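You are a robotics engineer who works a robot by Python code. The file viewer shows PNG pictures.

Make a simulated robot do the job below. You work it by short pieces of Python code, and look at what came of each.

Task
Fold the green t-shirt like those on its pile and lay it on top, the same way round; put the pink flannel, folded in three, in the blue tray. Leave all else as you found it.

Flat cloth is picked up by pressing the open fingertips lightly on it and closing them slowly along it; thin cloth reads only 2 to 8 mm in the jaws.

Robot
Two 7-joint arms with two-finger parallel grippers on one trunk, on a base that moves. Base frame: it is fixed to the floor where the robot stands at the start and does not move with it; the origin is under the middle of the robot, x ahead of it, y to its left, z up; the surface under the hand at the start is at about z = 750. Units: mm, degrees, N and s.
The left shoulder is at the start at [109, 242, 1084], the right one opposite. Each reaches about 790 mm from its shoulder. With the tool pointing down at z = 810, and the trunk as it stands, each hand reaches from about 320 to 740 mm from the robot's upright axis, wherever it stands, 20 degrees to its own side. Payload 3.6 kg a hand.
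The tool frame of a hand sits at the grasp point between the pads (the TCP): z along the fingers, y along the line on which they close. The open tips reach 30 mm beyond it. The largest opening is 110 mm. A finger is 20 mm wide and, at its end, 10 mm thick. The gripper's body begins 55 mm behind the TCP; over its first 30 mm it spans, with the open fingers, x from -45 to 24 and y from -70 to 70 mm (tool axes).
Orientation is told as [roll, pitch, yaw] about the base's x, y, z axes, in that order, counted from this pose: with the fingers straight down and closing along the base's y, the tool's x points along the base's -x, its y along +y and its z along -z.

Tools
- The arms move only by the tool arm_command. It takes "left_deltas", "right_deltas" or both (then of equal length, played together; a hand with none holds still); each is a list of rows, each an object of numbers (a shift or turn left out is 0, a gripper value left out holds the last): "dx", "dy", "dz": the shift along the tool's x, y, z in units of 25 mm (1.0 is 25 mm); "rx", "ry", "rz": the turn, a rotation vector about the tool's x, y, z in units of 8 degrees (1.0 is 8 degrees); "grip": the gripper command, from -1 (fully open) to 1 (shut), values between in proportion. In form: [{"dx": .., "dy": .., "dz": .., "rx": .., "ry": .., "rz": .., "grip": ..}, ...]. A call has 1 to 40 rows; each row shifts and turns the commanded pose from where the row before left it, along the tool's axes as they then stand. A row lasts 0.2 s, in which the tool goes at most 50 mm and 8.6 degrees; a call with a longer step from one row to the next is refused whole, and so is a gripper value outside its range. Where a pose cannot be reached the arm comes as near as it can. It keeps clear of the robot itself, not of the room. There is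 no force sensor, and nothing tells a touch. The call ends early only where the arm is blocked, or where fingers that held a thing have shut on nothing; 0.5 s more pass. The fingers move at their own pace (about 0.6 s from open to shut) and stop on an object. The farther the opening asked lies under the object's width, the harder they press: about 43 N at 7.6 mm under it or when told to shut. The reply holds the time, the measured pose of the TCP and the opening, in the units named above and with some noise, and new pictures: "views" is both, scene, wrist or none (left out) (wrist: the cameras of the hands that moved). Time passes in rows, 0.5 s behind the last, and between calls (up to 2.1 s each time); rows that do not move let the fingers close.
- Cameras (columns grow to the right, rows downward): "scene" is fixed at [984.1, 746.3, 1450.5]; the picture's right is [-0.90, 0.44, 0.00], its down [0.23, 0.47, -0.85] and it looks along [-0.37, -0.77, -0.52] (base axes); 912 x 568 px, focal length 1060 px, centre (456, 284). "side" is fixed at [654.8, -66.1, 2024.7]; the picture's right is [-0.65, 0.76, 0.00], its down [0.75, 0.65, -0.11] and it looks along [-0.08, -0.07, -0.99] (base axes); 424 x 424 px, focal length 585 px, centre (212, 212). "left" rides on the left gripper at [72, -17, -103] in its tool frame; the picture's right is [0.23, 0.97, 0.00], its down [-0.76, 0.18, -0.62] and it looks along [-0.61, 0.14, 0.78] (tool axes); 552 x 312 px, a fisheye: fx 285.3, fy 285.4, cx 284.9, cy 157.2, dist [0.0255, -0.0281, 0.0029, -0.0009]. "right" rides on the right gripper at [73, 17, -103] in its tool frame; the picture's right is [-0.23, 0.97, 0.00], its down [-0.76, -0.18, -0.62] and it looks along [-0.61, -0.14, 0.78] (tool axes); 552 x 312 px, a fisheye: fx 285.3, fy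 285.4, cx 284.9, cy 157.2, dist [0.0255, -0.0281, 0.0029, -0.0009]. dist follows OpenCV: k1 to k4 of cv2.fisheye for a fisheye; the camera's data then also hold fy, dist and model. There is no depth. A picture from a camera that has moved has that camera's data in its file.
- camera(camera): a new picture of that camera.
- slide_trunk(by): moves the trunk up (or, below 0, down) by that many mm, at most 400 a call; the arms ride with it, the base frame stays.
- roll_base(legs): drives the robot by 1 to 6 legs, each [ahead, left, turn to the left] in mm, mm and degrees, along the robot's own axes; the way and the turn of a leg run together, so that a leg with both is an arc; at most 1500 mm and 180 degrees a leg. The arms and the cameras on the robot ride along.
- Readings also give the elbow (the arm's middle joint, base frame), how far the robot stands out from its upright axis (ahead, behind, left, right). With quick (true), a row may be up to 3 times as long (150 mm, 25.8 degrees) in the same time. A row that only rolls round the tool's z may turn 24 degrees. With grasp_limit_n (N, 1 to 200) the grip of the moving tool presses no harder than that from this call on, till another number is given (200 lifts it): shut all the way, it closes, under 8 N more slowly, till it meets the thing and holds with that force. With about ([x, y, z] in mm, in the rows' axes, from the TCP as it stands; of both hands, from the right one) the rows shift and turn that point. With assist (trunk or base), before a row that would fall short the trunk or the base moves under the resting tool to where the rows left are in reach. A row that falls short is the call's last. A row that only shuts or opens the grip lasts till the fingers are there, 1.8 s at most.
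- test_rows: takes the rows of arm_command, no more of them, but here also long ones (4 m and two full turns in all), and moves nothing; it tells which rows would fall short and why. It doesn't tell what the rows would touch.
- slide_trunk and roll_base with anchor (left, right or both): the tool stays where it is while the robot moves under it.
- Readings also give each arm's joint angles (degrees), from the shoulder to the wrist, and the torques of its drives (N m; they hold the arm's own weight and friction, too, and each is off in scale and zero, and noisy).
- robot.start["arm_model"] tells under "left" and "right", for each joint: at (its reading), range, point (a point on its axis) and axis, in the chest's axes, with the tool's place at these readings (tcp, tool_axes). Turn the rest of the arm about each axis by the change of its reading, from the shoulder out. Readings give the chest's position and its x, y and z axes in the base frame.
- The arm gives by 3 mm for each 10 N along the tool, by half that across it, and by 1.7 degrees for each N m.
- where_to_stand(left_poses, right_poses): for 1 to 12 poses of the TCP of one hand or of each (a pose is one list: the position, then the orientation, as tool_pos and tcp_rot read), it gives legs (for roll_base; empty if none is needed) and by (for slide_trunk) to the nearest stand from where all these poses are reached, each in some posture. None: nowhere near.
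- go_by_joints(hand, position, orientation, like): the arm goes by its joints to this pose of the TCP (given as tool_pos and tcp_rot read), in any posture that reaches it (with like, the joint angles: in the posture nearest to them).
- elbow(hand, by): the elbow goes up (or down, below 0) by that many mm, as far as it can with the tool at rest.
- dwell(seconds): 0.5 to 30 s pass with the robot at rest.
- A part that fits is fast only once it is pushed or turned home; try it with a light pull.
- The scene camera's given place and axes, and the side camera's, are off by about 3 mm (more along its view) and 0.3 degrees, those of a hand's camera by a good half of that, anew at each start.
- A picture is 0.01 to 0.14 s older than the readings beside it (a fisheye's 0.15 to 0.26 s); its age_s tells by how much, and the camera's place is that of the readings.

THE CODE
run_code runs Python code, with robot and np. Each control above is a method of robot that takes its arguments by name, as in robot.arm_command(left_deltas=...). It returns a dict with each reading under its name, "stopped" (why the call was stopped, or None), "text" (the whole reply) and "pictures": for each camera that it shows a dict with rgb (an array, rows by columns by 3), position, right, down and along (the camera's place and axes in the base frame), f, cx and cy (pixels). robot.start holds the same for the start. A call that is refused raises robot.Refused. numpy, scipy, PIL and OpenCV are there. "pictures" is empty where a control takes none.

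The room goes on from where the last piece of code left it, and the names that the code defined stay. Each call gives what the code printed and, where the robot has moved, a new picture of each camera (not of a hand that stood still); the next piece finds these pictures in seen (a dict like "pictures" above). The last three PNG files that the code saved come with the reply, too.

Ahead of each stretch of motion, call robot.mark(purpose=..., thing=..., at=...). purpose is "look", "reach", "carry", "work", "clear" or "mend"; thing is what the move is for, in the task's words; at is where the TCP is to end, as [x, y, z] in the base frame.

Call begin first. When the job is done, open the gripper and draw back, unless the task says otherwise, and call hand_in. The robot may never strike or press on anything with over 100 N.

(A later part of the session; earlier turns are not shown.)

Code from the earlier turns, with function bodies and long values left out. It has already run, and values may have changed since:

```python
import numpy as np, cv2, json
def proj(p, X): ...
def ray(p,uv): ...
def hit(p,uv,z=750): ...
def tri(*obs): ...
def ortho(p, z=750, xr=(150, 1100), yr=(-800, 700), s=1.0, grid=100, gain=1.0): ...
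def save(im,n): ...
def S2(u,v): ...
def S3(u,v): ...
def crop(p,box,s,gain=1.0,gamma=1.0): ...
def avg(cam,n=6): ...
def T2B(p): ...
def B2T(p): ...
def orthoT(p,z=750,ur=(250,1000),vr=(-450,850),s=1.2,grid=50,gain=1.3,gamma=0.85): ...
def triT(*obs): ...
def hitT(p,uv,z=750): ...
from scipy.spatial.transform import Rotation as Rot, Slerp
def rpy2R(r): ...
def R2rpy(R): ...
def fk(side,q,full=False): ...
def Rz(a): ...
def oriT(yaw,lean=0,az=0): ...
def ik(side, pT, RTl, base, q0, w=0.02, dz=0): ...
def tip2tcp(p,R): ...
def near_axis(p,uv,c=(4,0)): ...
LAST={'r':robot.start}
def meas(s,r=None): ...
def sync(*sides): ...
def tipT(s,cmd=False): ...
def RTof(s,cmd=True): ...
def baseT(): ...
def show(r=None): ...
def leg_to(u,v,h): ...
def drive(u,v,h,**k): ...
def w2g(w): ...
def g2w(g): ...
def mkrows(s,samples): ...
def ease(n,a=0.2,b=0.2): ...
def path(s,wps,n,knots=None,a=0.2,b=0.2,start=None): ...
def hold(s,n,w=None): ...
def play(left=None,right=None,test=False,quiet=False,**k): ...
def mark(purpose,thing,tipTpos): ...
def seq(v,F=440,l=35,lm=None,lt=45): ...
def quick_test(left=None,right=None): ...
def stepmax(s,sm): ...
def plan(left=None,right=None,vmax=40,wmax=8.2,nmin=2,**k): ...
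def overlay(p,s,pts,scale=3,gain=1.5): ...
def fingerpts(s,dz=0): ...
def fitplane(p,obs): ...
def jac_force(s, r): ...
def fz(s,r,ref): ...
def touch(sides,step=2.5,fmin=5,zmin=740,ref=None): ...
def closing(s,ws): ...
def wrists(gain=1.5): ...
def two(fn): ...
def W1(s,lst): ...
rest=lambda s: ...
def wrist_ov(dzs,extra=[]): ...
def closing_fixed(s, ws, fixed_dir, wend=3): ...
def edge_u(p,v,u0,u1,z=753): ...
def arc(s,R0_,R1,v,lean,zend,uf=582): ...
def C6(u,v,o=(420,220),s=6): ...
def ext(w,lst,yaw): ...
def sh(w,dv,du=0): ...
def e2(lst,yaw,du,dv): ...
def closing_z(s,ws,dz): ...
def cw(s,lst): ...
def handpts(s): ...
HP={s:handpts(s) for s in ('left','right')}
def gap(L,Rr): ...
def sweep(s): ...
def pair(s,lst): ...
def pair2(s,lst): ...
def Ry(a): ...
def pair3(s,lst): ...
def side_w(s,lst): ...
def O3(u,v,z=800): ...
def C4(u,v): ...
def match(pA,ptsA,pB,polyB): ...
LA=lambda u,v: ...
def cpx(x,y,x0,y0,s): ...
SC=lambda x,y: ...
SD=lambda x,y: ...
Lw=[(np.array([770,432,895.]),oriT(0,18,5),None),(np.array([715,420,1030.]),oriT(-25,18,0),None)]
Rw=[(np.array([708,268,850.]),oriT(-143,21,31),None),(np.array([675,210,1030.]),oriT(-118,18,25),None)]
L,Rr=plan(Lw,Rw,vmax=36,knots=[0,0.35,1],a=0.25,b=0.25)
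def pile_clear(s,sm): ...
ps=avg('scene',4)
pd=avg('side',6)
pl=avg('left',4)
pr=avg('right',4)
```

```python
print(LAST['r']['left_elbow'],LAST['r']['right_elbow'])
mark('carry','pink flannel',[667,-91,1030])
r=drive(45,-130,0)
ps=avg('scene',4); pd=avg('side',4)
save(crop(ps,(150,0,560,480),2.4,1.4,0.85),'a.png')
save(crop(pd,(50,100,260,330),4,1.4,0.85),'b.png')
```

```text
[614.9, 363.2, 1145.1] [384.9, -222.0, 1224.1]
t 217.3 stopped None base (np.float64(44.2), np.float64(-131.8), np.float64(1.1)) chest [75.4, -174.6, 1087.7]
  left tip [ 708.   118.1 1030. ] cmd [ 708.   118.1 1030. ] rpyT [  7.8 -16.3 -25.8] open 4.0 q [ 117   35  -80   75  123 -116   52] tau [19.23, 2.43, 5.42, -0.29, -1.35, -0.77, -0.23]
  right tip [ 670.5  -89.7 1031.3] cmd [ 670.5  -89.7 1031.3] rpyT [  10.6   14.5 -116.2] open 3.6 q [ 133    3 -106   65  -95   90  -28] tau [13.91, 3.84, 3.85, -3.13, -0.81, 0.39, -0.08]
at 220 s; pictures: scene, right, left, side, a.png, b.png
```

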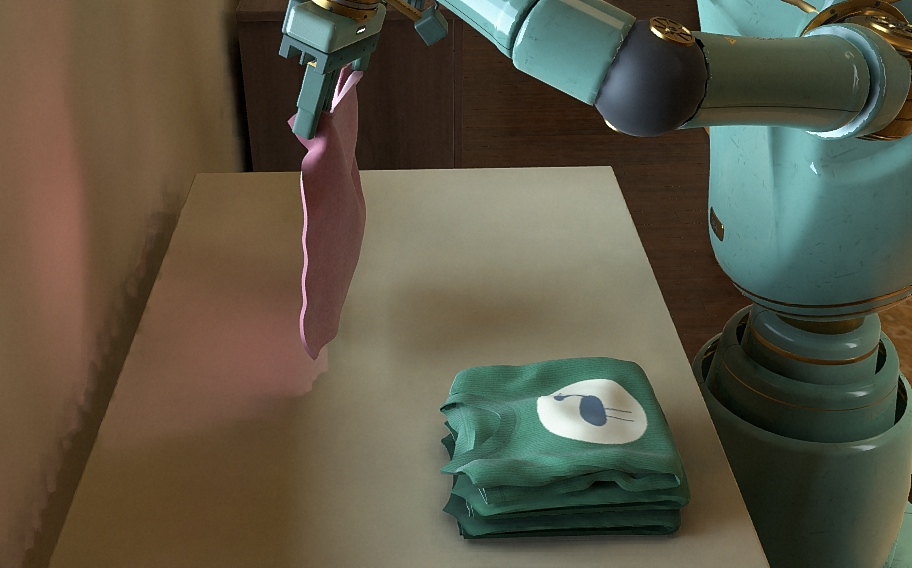

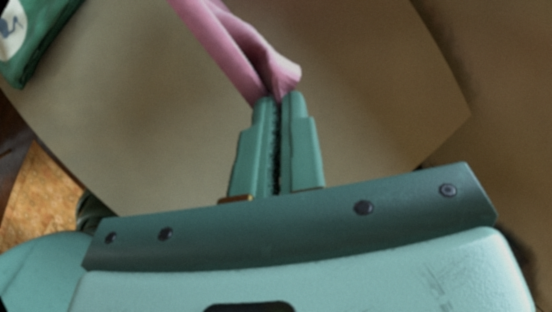

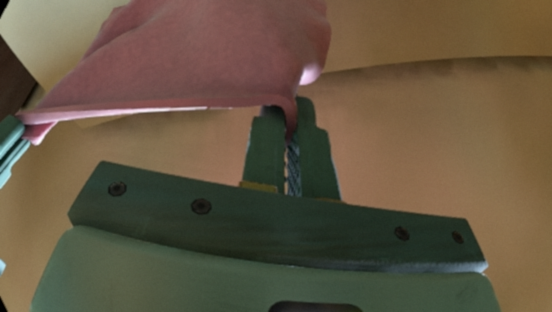

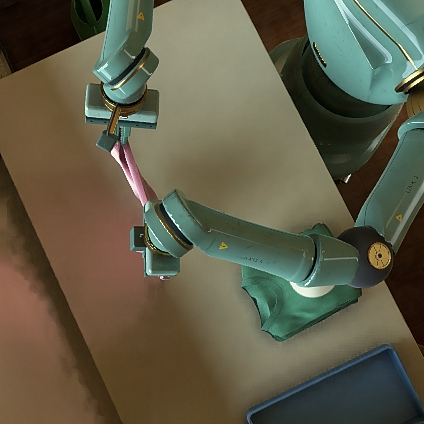

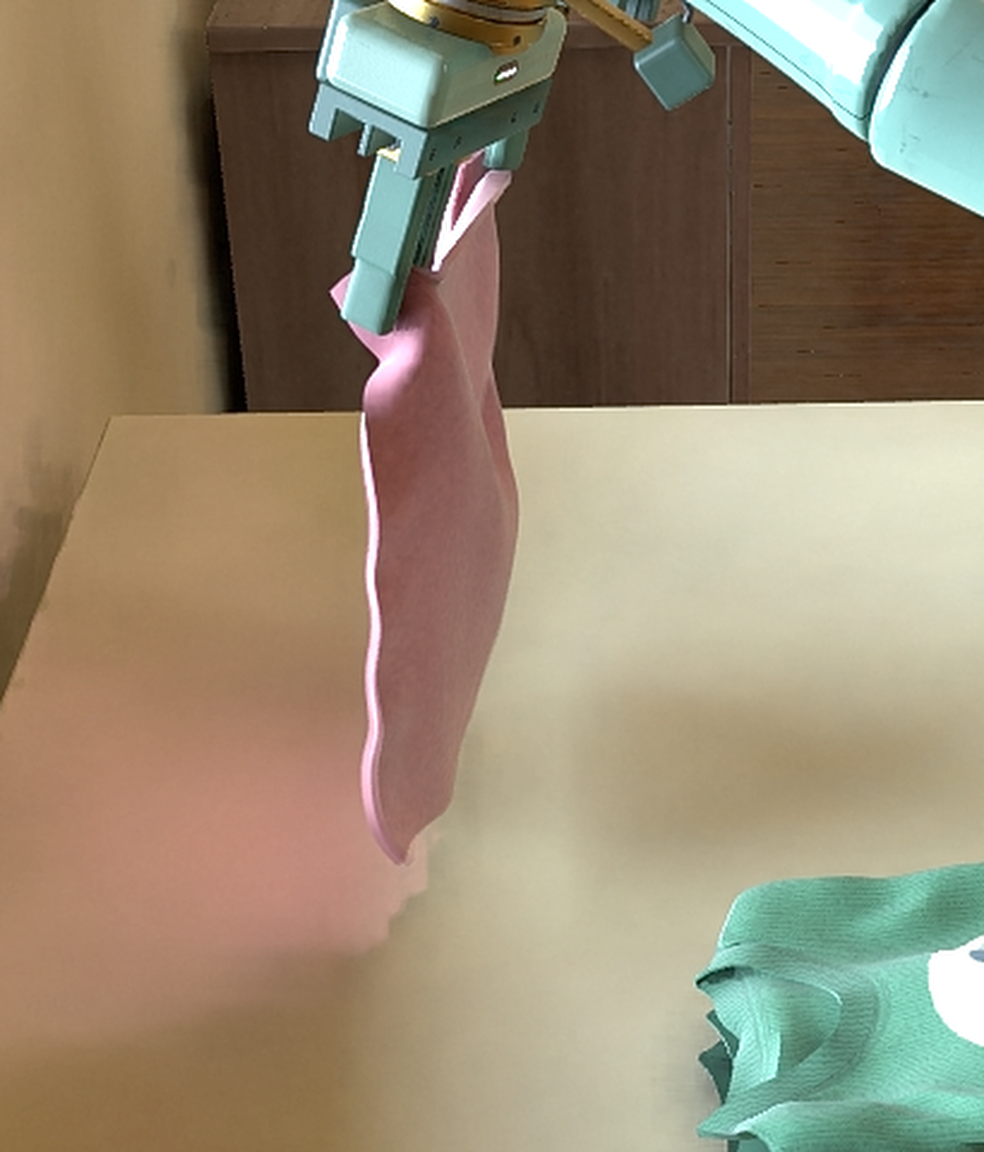

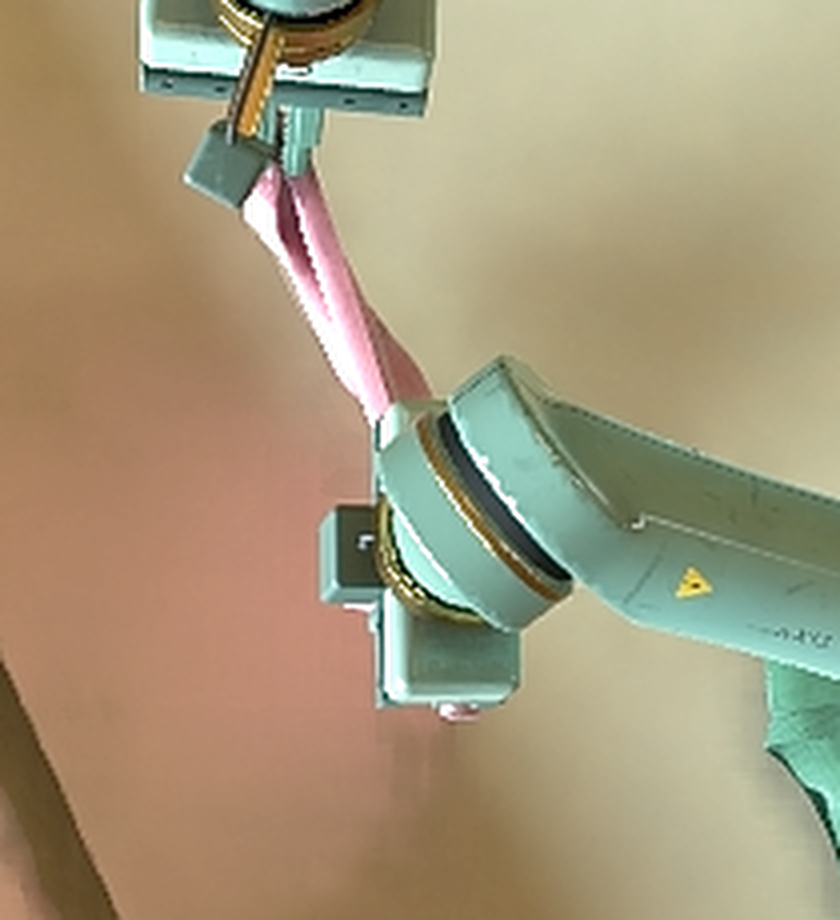

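```python
SC=lambda x,y: cpx(x,y,150,0,2.4); SD=lambda x,y: cpx(x,y,50,100,4)
print('bottom left corner',triT((ps,SC(402,862)),(pd,SD(468,712))))
print('left edge',triT((ps,SC(365,780)),(pd,SD(442,712))))
def hit_plane(p,uv,P0,n):
    a=hitT(p,uv,700); c=B2T(np.array(p['position'])); d=a-c; t=(np.array(P0)-c)@n/(d@n); return (c+t*d).round(1)
for q in [(450,805),(470,720),(517,520),(497,370)]:
    print(q,[hit_plane(ps,SC(*q),[0,v,0],np.array([0,1.,0])) for v in (-130,-100)])
b=baseT()
for s,tips in (('left',[(690,30,1030),(430,30,760)]),('right',[(690,-190,1030),(430,-190,760)])):
    q0=LAST['r'][s+'_joint angles']
    for tip in tips:
        for yaw in ((45,60,75,90) if s=='left' else (-180,-200,-225)):
            R=oriT(yaw,15 if tip[2]>900 else 5,0)
            q,e,pts=ik(s,np.array(tip)-30*R[:,2],R,b,q0); print(s,tip,yaw,q.round(),round(e,1),pts[3].round())
```

```text
bottom left corner (array([713.3, 158.7, 800. ]), array([1.1, 1.1]))
left edge (array([724.3, 154.4, 840.7]), array([1.2, 1.2]))
(450, 805) [array([ 714.4, -130. ,  633.4]), array([ 711.8, -100. ,  653.8])]
(470, 720) [array([ 699.9, -130. ,  690.3]), array([ 697.7, -100. ,  709.2])]
(517, 520) [array([ 668.2, -130. ,  815.4]), array([ 666.8, -100. ,  831.2])]
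(497, 370) [array([ 674.5, -130. ,  902.7]), array([ 672.9, -100. ,  916.3])]
left (690, 30, 1030) 45 [ 126.   24.  -96.   72.  131. -107.  125.] 0.0 [ 419.  218. 1191.]
left (690, 30, 1030) 60 [ 128.   24.  -99.   72.  132. -105.  139.] 0.0 [ 417.  217. 1198.]
left (690, 30, 1030) 75 [ 130.   24. -103.   72.  134. -102.  152.] 0.0 [ 414.  216. 1205.]
left (690, 30, 1030) 90 [ 132.   23. -106.   72.  135. -100.  166.] 0.0 [ 411.  214. 1213.]
left (430, 30, 760) 45 [  90.   44.  -98.  132.   96. -101.  165.] 0.0 [ 375.  314. 1020.]
left (430, 30, 760) 60 [ 133.   22. -146.  130.   92.  -47.  171.] 13.0 [ 413.  219. 1205.]
left (430, 30, 760) 75 [ 134.   23. -146.  126.  103.  -45.  171.] 38.2 [ 409.  226. 1207.]
left (430, 30, 760) 90 [ 134.   25. -146.  121.  114.  -45.  171.] 64.6 [ 407.  232. 1206.]
right (690, -190, 1030) -180 [ 134.   11. -111.   65.  -99.   96.   22.] 0.0 [ 431. -397. 1228.]
right (690, -190, 1030) -200 [ 133.   11. -110.   65. -100.   97.   42.] 0.0 [ 432. -397. 1226.]
right (690, -190, 1030) -225 [ 133.   11. -108.   65. -102.   98.   67.] 0.0 [ 433. -399. 1223.]
right (430, -190, 760) -180 [  97.   25. -105.  125. -140.   97.   75.] 0.0 [ 448. -471. 1039.]
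right (430, -190, 760) -200 [  93.   26. -100.  125. -144.  102.   91.] 0.0 [ 443. -475. 1020.]
right (430, -190, 760) -225 [  87.   26.  -94.  125. -150.  110.  110.] 0.0 [ 434. -478.  993.]
at 220 s; pictures: none, as the robot has not moved
```

```python
Lw=[(np.array([690,12,1008.]),oriT(40,14,0),None)]
Rw=[(np.array([690,-194,1008.]),oriT(-180,14,0),None)]
L,Rr=plan(Lw,Rw,vmax=25,a=0.2,b=0.3)
print(len(L),quick_test(L,Rr)[:400]); print(gap(L,Rr)); print([round(np.linalg.norm(a[0]-c[0])) for a,c in zip(L,Rr)])
if quick_test(L,Rr).startswith('every') and min(gap(L,Rr))>25:
    mark('carry','pink flannel',[690,-194,1008])
    r=play(L,Rr)
    ps=avg('scene',4); pd=avg('side',4)
    save(crop(ps,(200,0,500,380),3,1.4,0.85),'a.png')
    save(crop(pd,(50,50,230,280),4,1.4,0.85),'b.png')
```

```text
11 every row is in reach
[59, 63, 72, 79, 71, 65, 62, 62, 57, 50, 47]
[211, 210, 209, 209, 208, 207, 207, 206, 206, 206, 206]
t 222.4 stopped None base (np.float64(44.2), np.float64(-132.0), np.float64(1.1)) chest [75.2, -175.4, 1088.0]
  left tip [ 690.6   10.5 1008.6] cmd [ 690.   12. 1008.] rpyT [ -9.  -10.9  40.9] open 3.3 q [ 124   23  -96   75  130 -107  124] tau [19.49, -0.1, 5.45, -0.34, -0.23, 0.03, 0.01]
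  right tip [ 689.8 -195.3 1008.1] cmd [ 690. -194. 1008.] rpyT [-1.000e-01  1.410e+01  1.799e+02] open 3.6 q [ 133   12 -111   70  -99   94   26] tau [14.63, 0.64, 6.65, -2.79, -0.23, -0.05, 0.12]
at 223 s; pictures: scene, right, left, side, a.png, b.png
```

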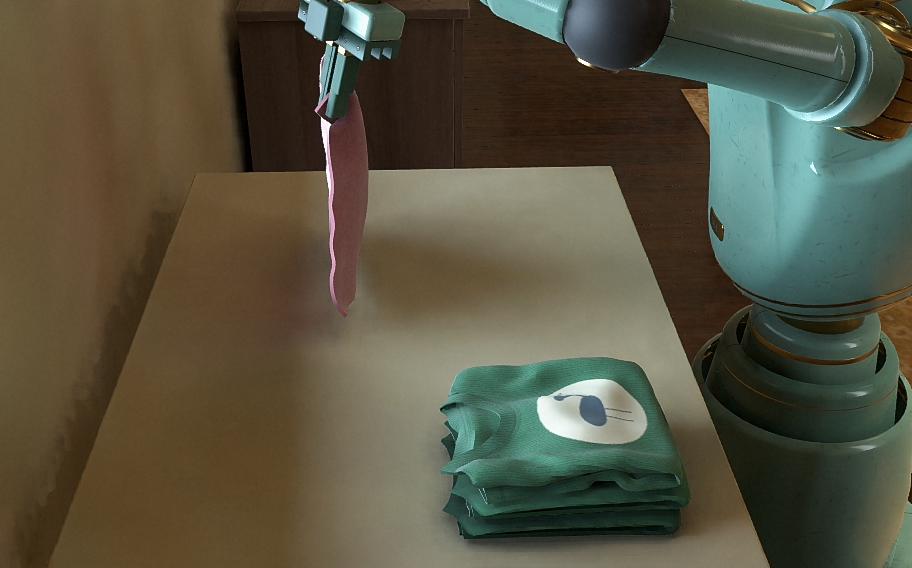

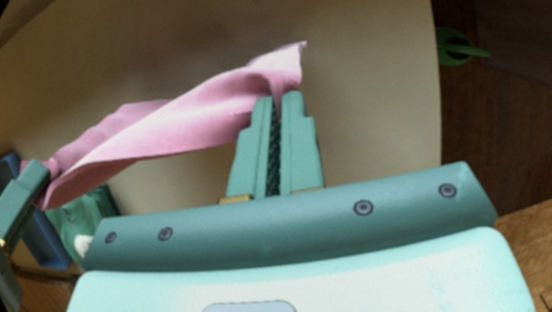

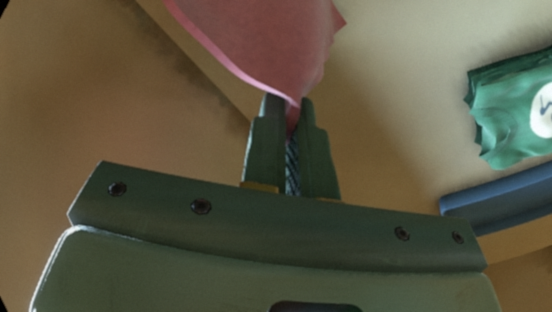

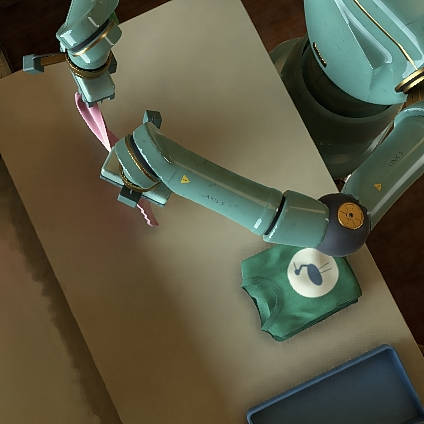

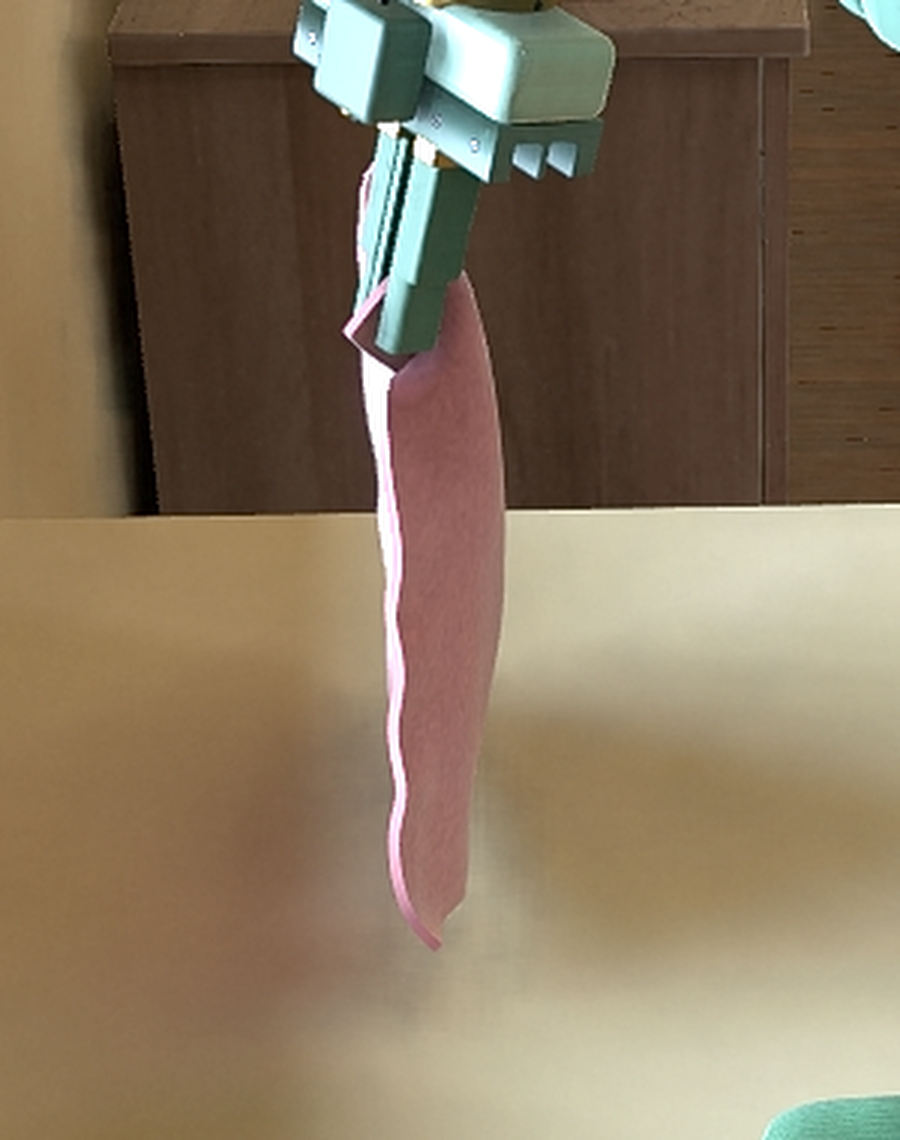

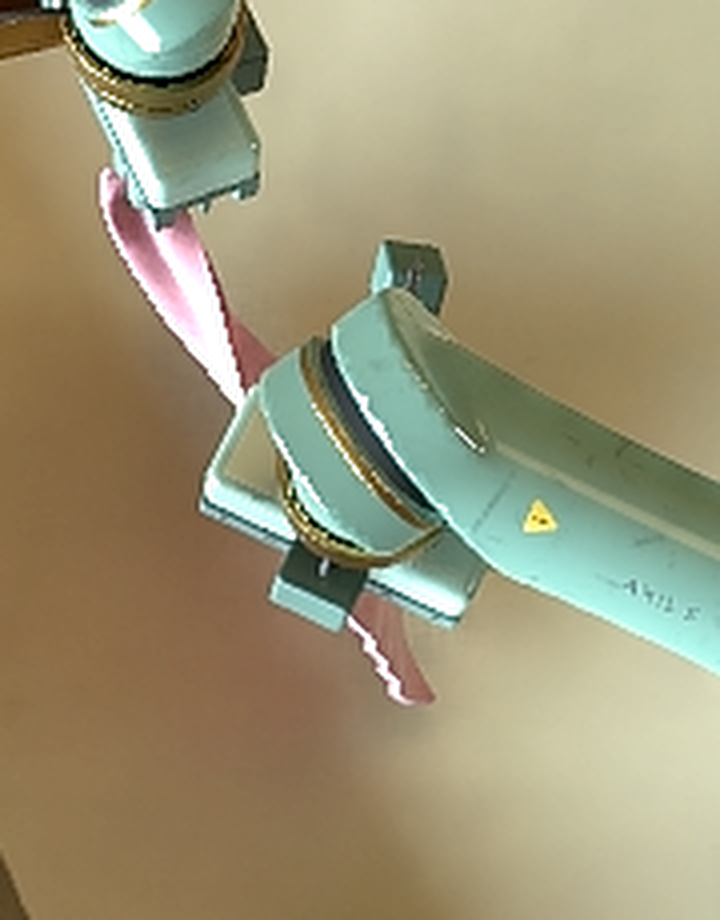

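```python
SC=lambda x,y: cpx(x,y,200,0,3); SD=lambda x,y: cpx(x,y,50,50,4)
pl=avg('left',3); pr=avg('right',3)
print('bottom left',triT((ps,SC(436,948)),(pd,SD(430,700))), triT((ps,SC(436,948)),(pd,SD(430,700)),(pl,(346,23))))
print('bottom right?',triT((ps,SC(465,895)),(pr,(306,42))))
print('top left corner',triT((ps,SC(344,332)),(pr,(53,160))))
save(np.vstack([crop(pl,(130,0,430,170),4,1.7,0.8),crop(pr,(20,20,320,220),4,1.0,1.0)]),'c.png')
prof=[(665,982),(615,950),(540,880),(470,812),(428,768)]
def lay(s,v,R0_,R1_):
    out=[]; sl=Slerp([0,1],Rot.from_matrix([R0_,R1_]))
    for (u,z) in prof:
        t=(690-u)/(690-prof[-1][0]); out.append((np.array([u,v,z+(3 if s=='right' else -2)*t],float),sl(t).as_matrix(),None))
    return out
L,Rr=plan(lay('left',13,oriT(40,14,0),oriT(35,6,0)),lay('right',-195,oriT(-180,14,0),oriT(-180,6,0)),vmax=26,a=0.15,b=0.25)
print(len(L),quick_test(L,Rr)[:600]); print(gap(L,Rr))
```

```text
bottom left (array([687. ,  47.9, 780.9]), array([1.5, 1.5])) (array([685.7,  50.9, 783.8]), array([2.7, 2.8, 3.2]))
bottom right? (array([ 702.7, -217.2,  636.9]), array([9.5, 9.5]))
top left corner (array([ 704.6,  -10.6, 1010.2]), array([7., 7.]))
17 every row is in reach
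[48, 49, 50, 50, 51, 51, 51, 52, 52, 53, 53, 53, 54, 54, 54, 54, 55]
at 223 s; pictures: scene, side, c.png
```

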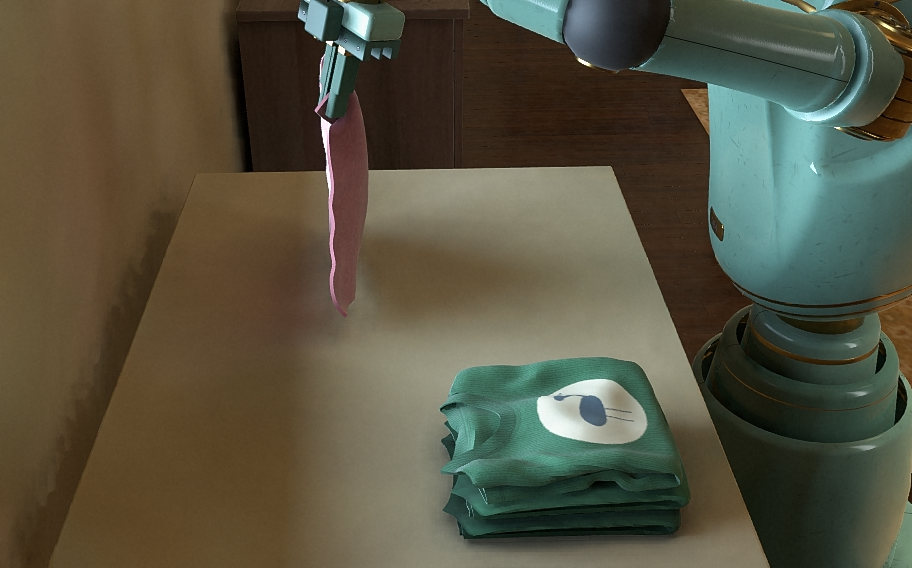

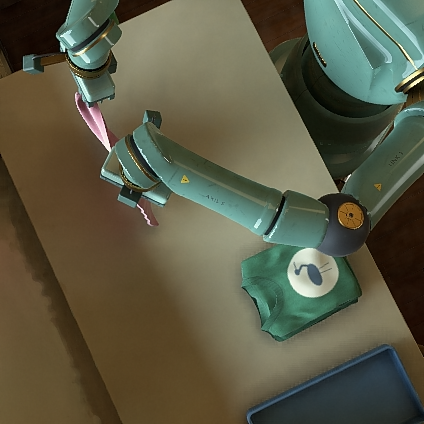

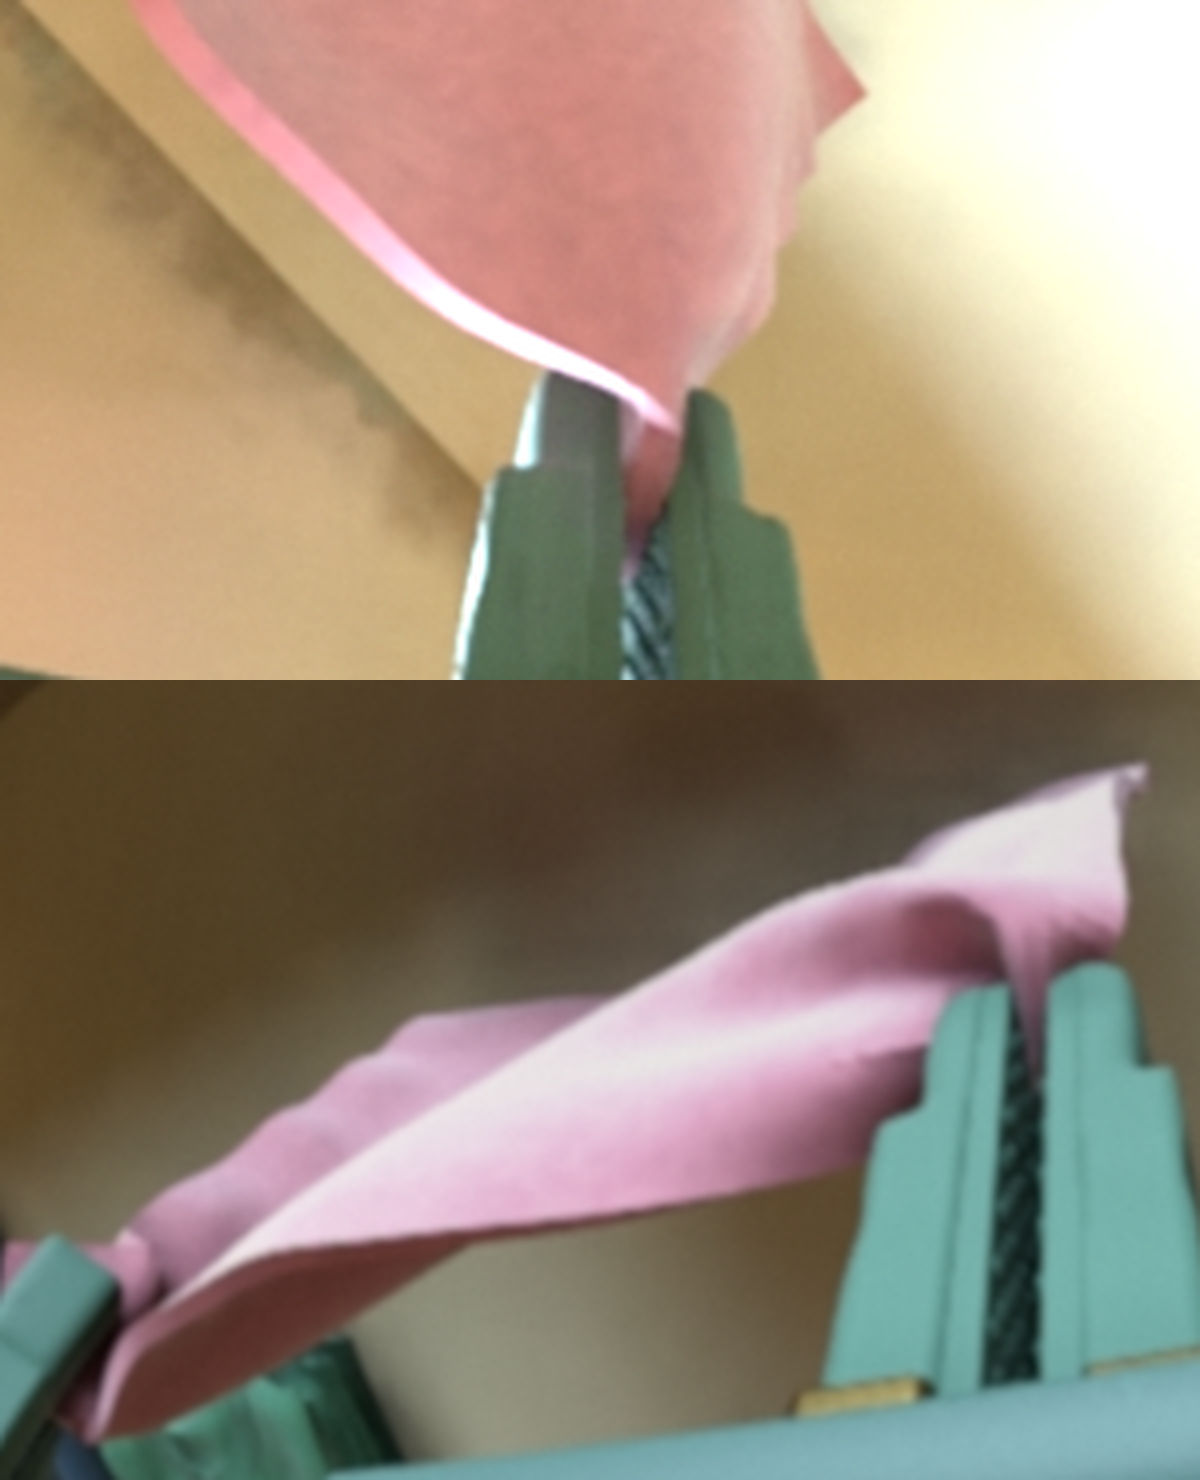

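```python
L,Rr=plan(lay('left',14,oriT(40,14,0),oriT(35,6,0)),lay('right',-196,oriT(-180,14,0),oriT(-180,6,0)),vmax=26,a=0.15,b=0.25)
mark('work','pink flannel',[428,-196,771])
r=play(L,Rr)
ps=avg('scene',4); pd=avg('side',4)
save(crop(ps,(300,100,660,380),3,1.2,0.9),'a.png')
save(orthoT(pd,752,(330,750),(-330,150),2.2,gain=1.1),'b.png')
print(B2T(np.array(r['left_elbow'])),B2T(np.array(r['right_elbow'])))
```

```text
t 227.2 stopped None base (np.float64(44.2), np.float64(-132.0), np.float64(1.1)) chest [74.7, -175.3, 1088.3]
  left tip [427.7  13.  766.7] cmd [428.  14. 766.] rpyT [-3.3 -4.9 35. ] open 3.6 q [ 103   39 -111  134   94  -90  160] tau [13.18, -0.48, 4.35, 2.97, -0.14, 0.0, -0.05]
  right tip [ 427.8 -196.6  770.7] cmd [ 428. -196.  771.] rpyT [  0.    6.  179.8] open 3.6 q [ 114   20 -119  128 -128   79   90] tau [10.31, -0.26, 6.74, 0.52, -0.15, 0.11, 0.12]
[ 408.71038735  290.49927585 1068.1       ] [ 462.77433644 -450.19898215 1118.        ]
at 227 s; pictures: scene, right, left, side, a.png, b.png
```

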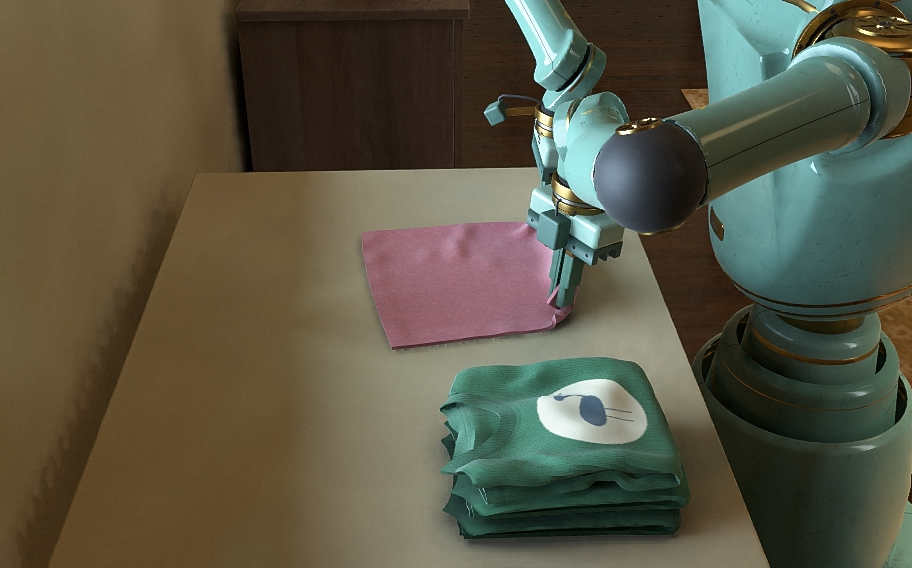

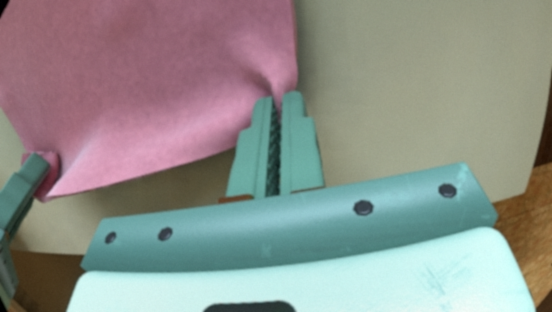

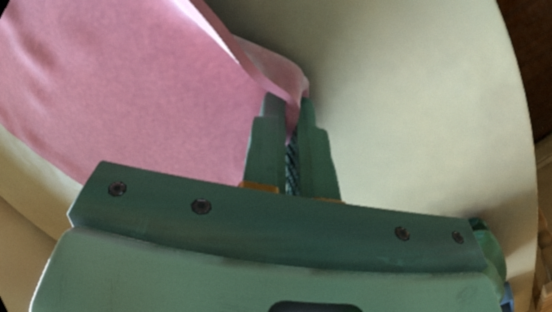

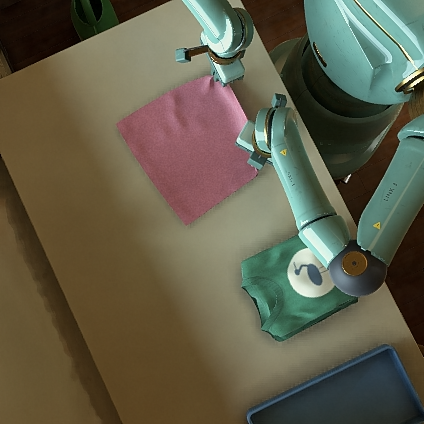

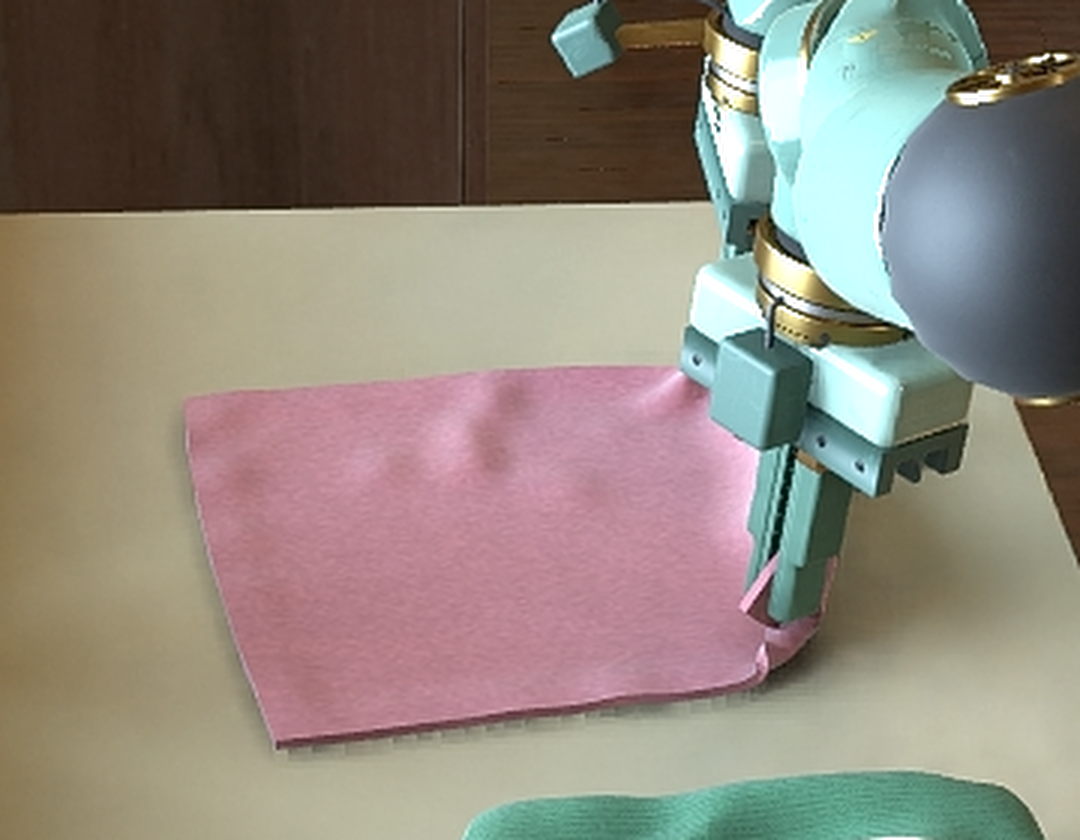

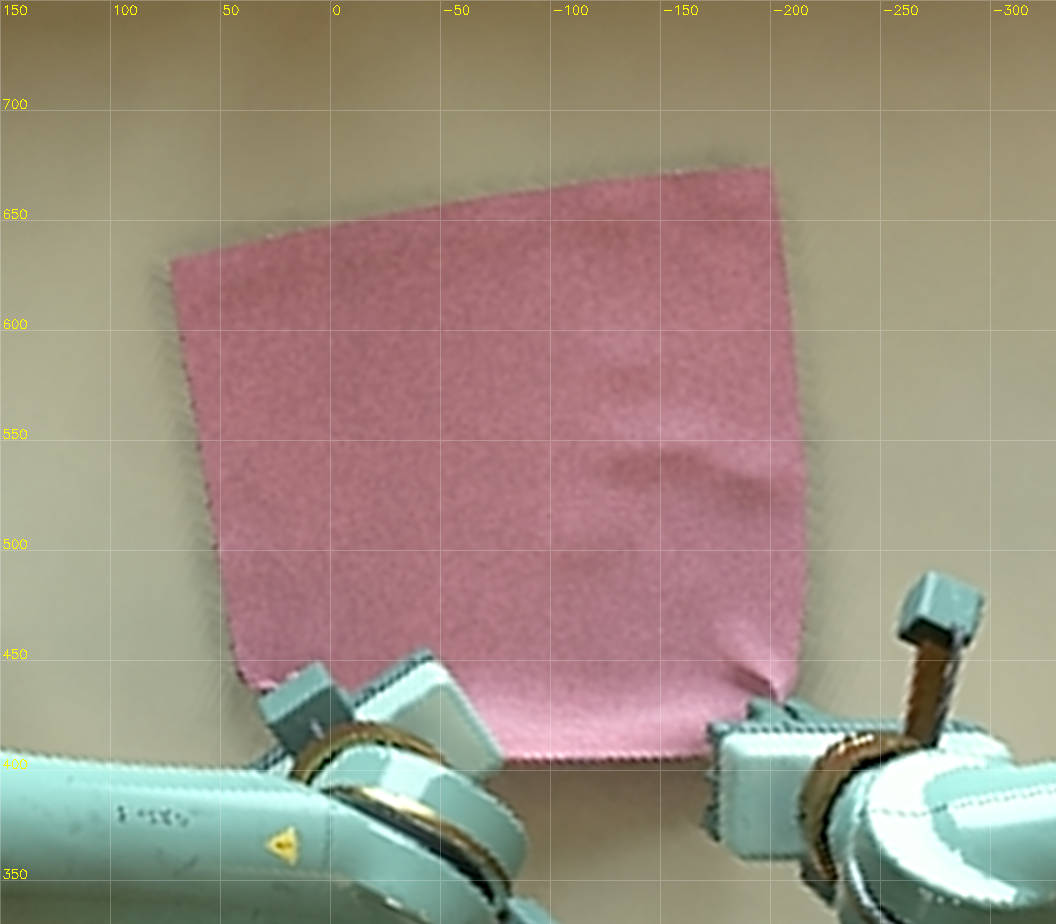

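```python
ps=avg('scene',8); pl=avg('left',4); pr=avg('right',4)
save(crop(ps,(520,265,600,345),12,1.3,0.85),'a.png')
save(crop(pl,(180,0,360,150),6,1.3,0.9),'b.png')
save(crop(pr,(0,110,130,230),8,1.3,0.9),'c.png')
```

```text
at 227 s; pictures: a.png, b.png, c.png
```

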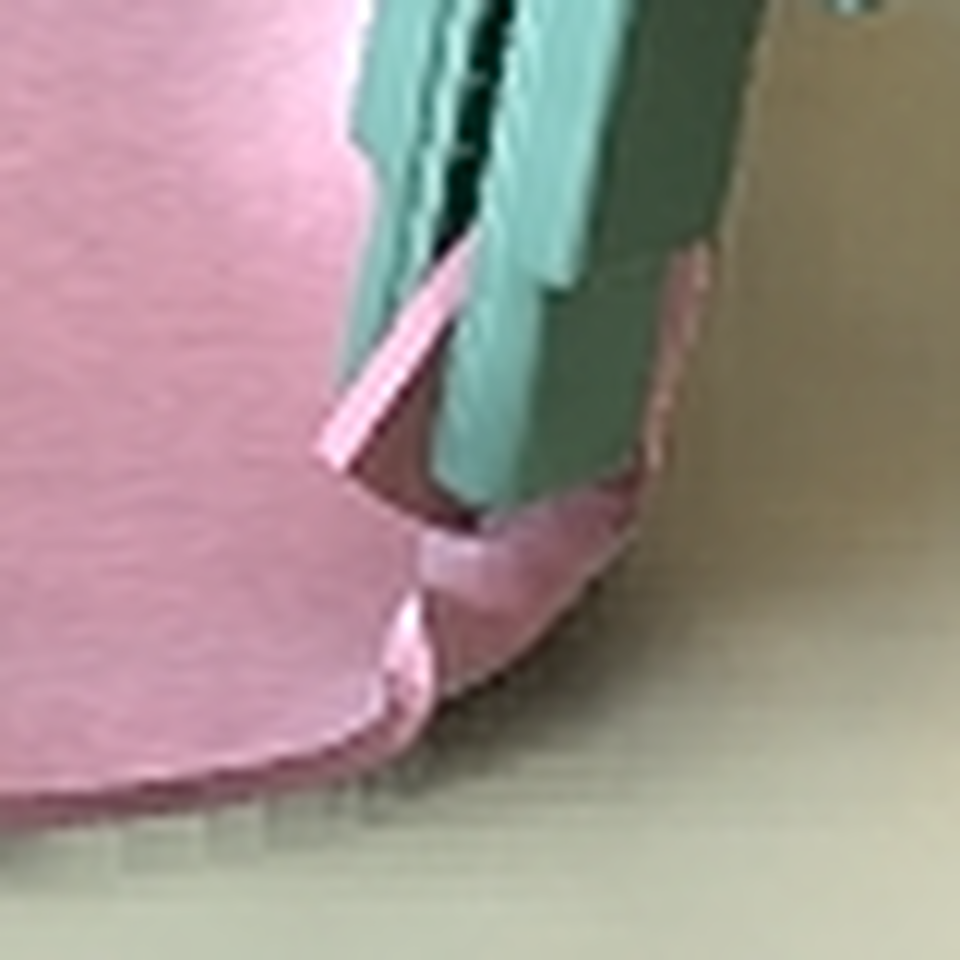

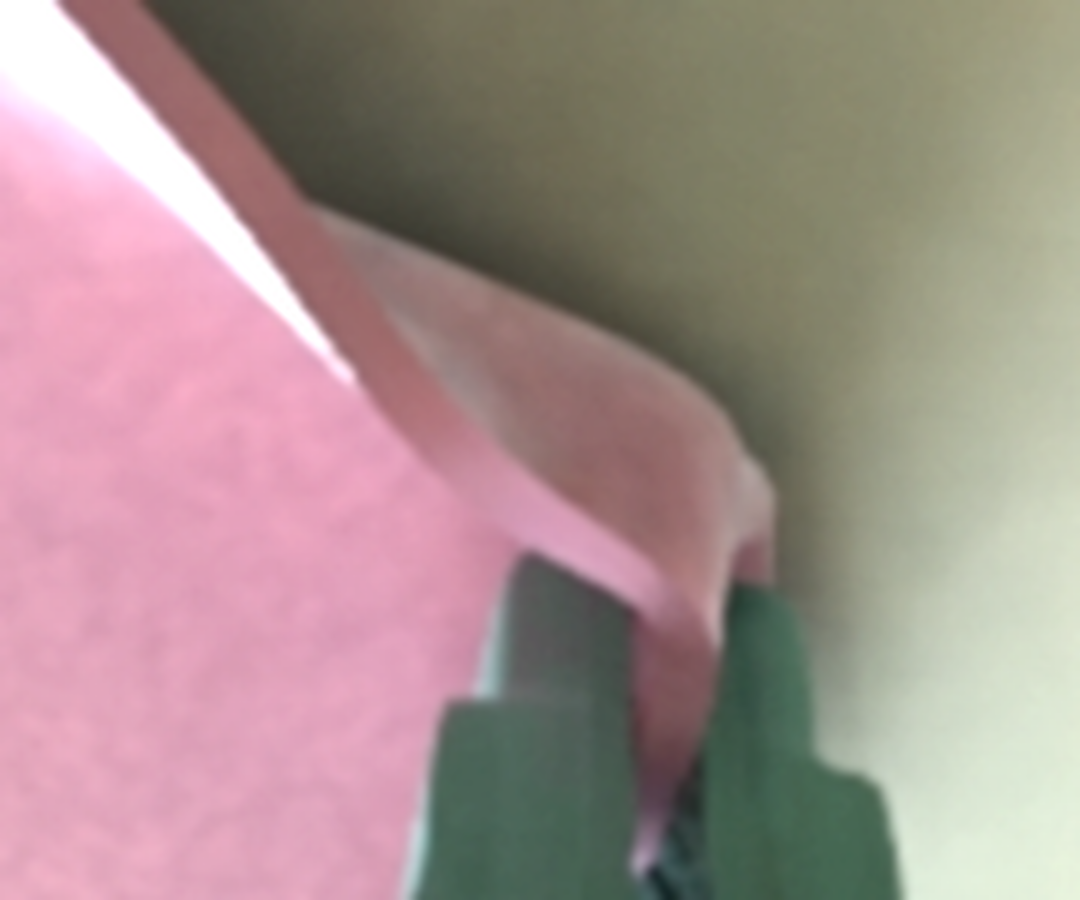

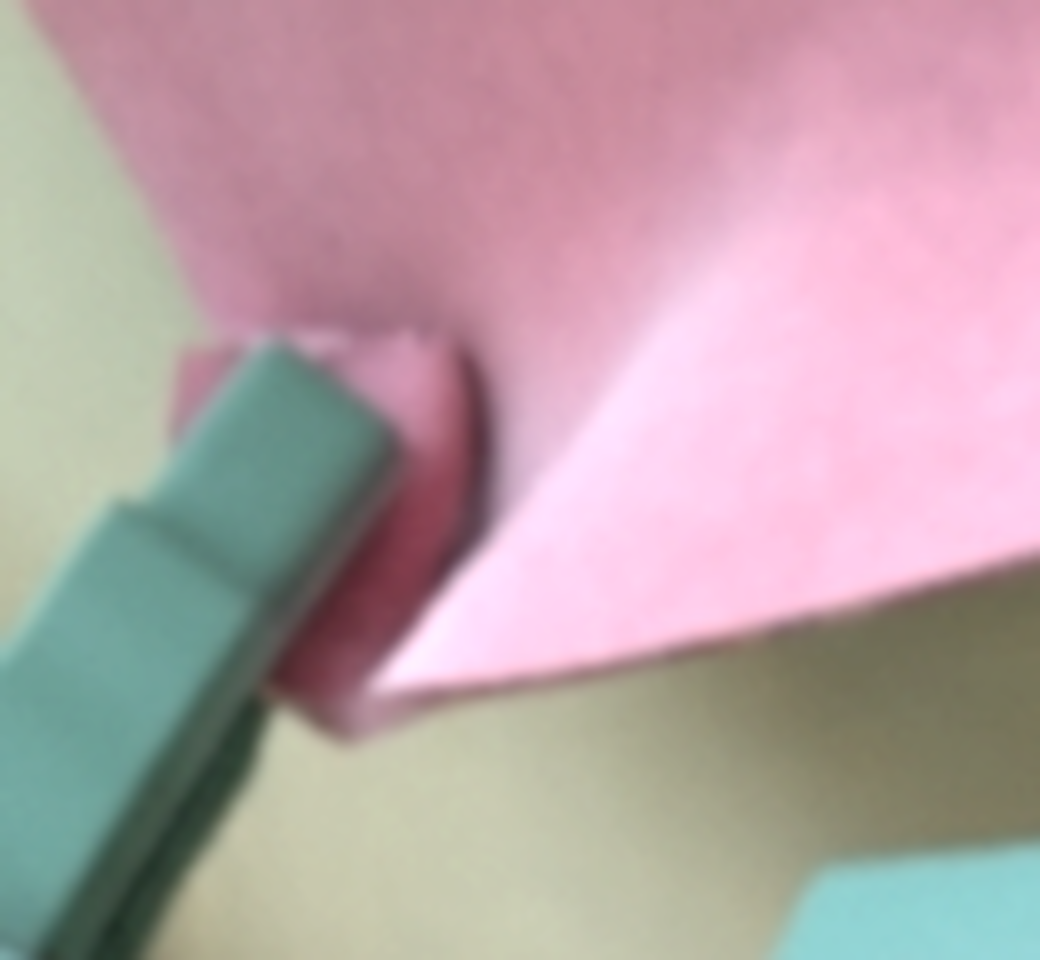

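```python
L=[(np.array([426,16,761.]),RTof('left'),None),(np.array([425,17,758.]),RTof('left'),None),(np.array([425,17,758.]),RTof('left'),14),(np.array([424,18,758.]),RTof('left'),28)]
Rr=[(np.array([427,-197,766.]),RTof('right'),None),(np.array([426,-198,763.]),RTof('right'),None),(np.array([426,-198,763.]),RTof('right'),14),(np.array([426,-199,763.]),RTof('right'),28)]
mark('work','pink flannel',[426,-199,763])
r=play(L,Rr)
ps=avg('scene',6); pd=avg('side',4)
save(crop(ps,(500,205,620,345),7,1.3,0.85),'a.png')
save(wrists(1.2),'b.png')
```

```text
t 228.8 stopped None base (np.float64(44.2), np.float64(-132.0), np.float64(1.1)) chest [74.7, -175.4, 1088.3]
  left tip [424.   16.5 758.9] cmd [424.  18. 758.] rpyT [-3.4 -4.8 35. ] open 28.4 q [ 102   40 -112  135   92  -90  160] tau [13.28, 0.87, 4.57, 2.41, -0.39, 0.06, -0.13]
  right tip [ 426.1 -199.9  763.2] cmd [ 426. -199.  763.] rpyT [1.000e-01 5.900e+00 1.799e+02] open 27.7 q [ 113   20 -120  128 -129   79   90] tau [10.5, 0.01, 6.56, 0.59, -0.17, 0.06, 0.04]
at 229 s; pictures: scene, right, left, side, a.png, b.png
```

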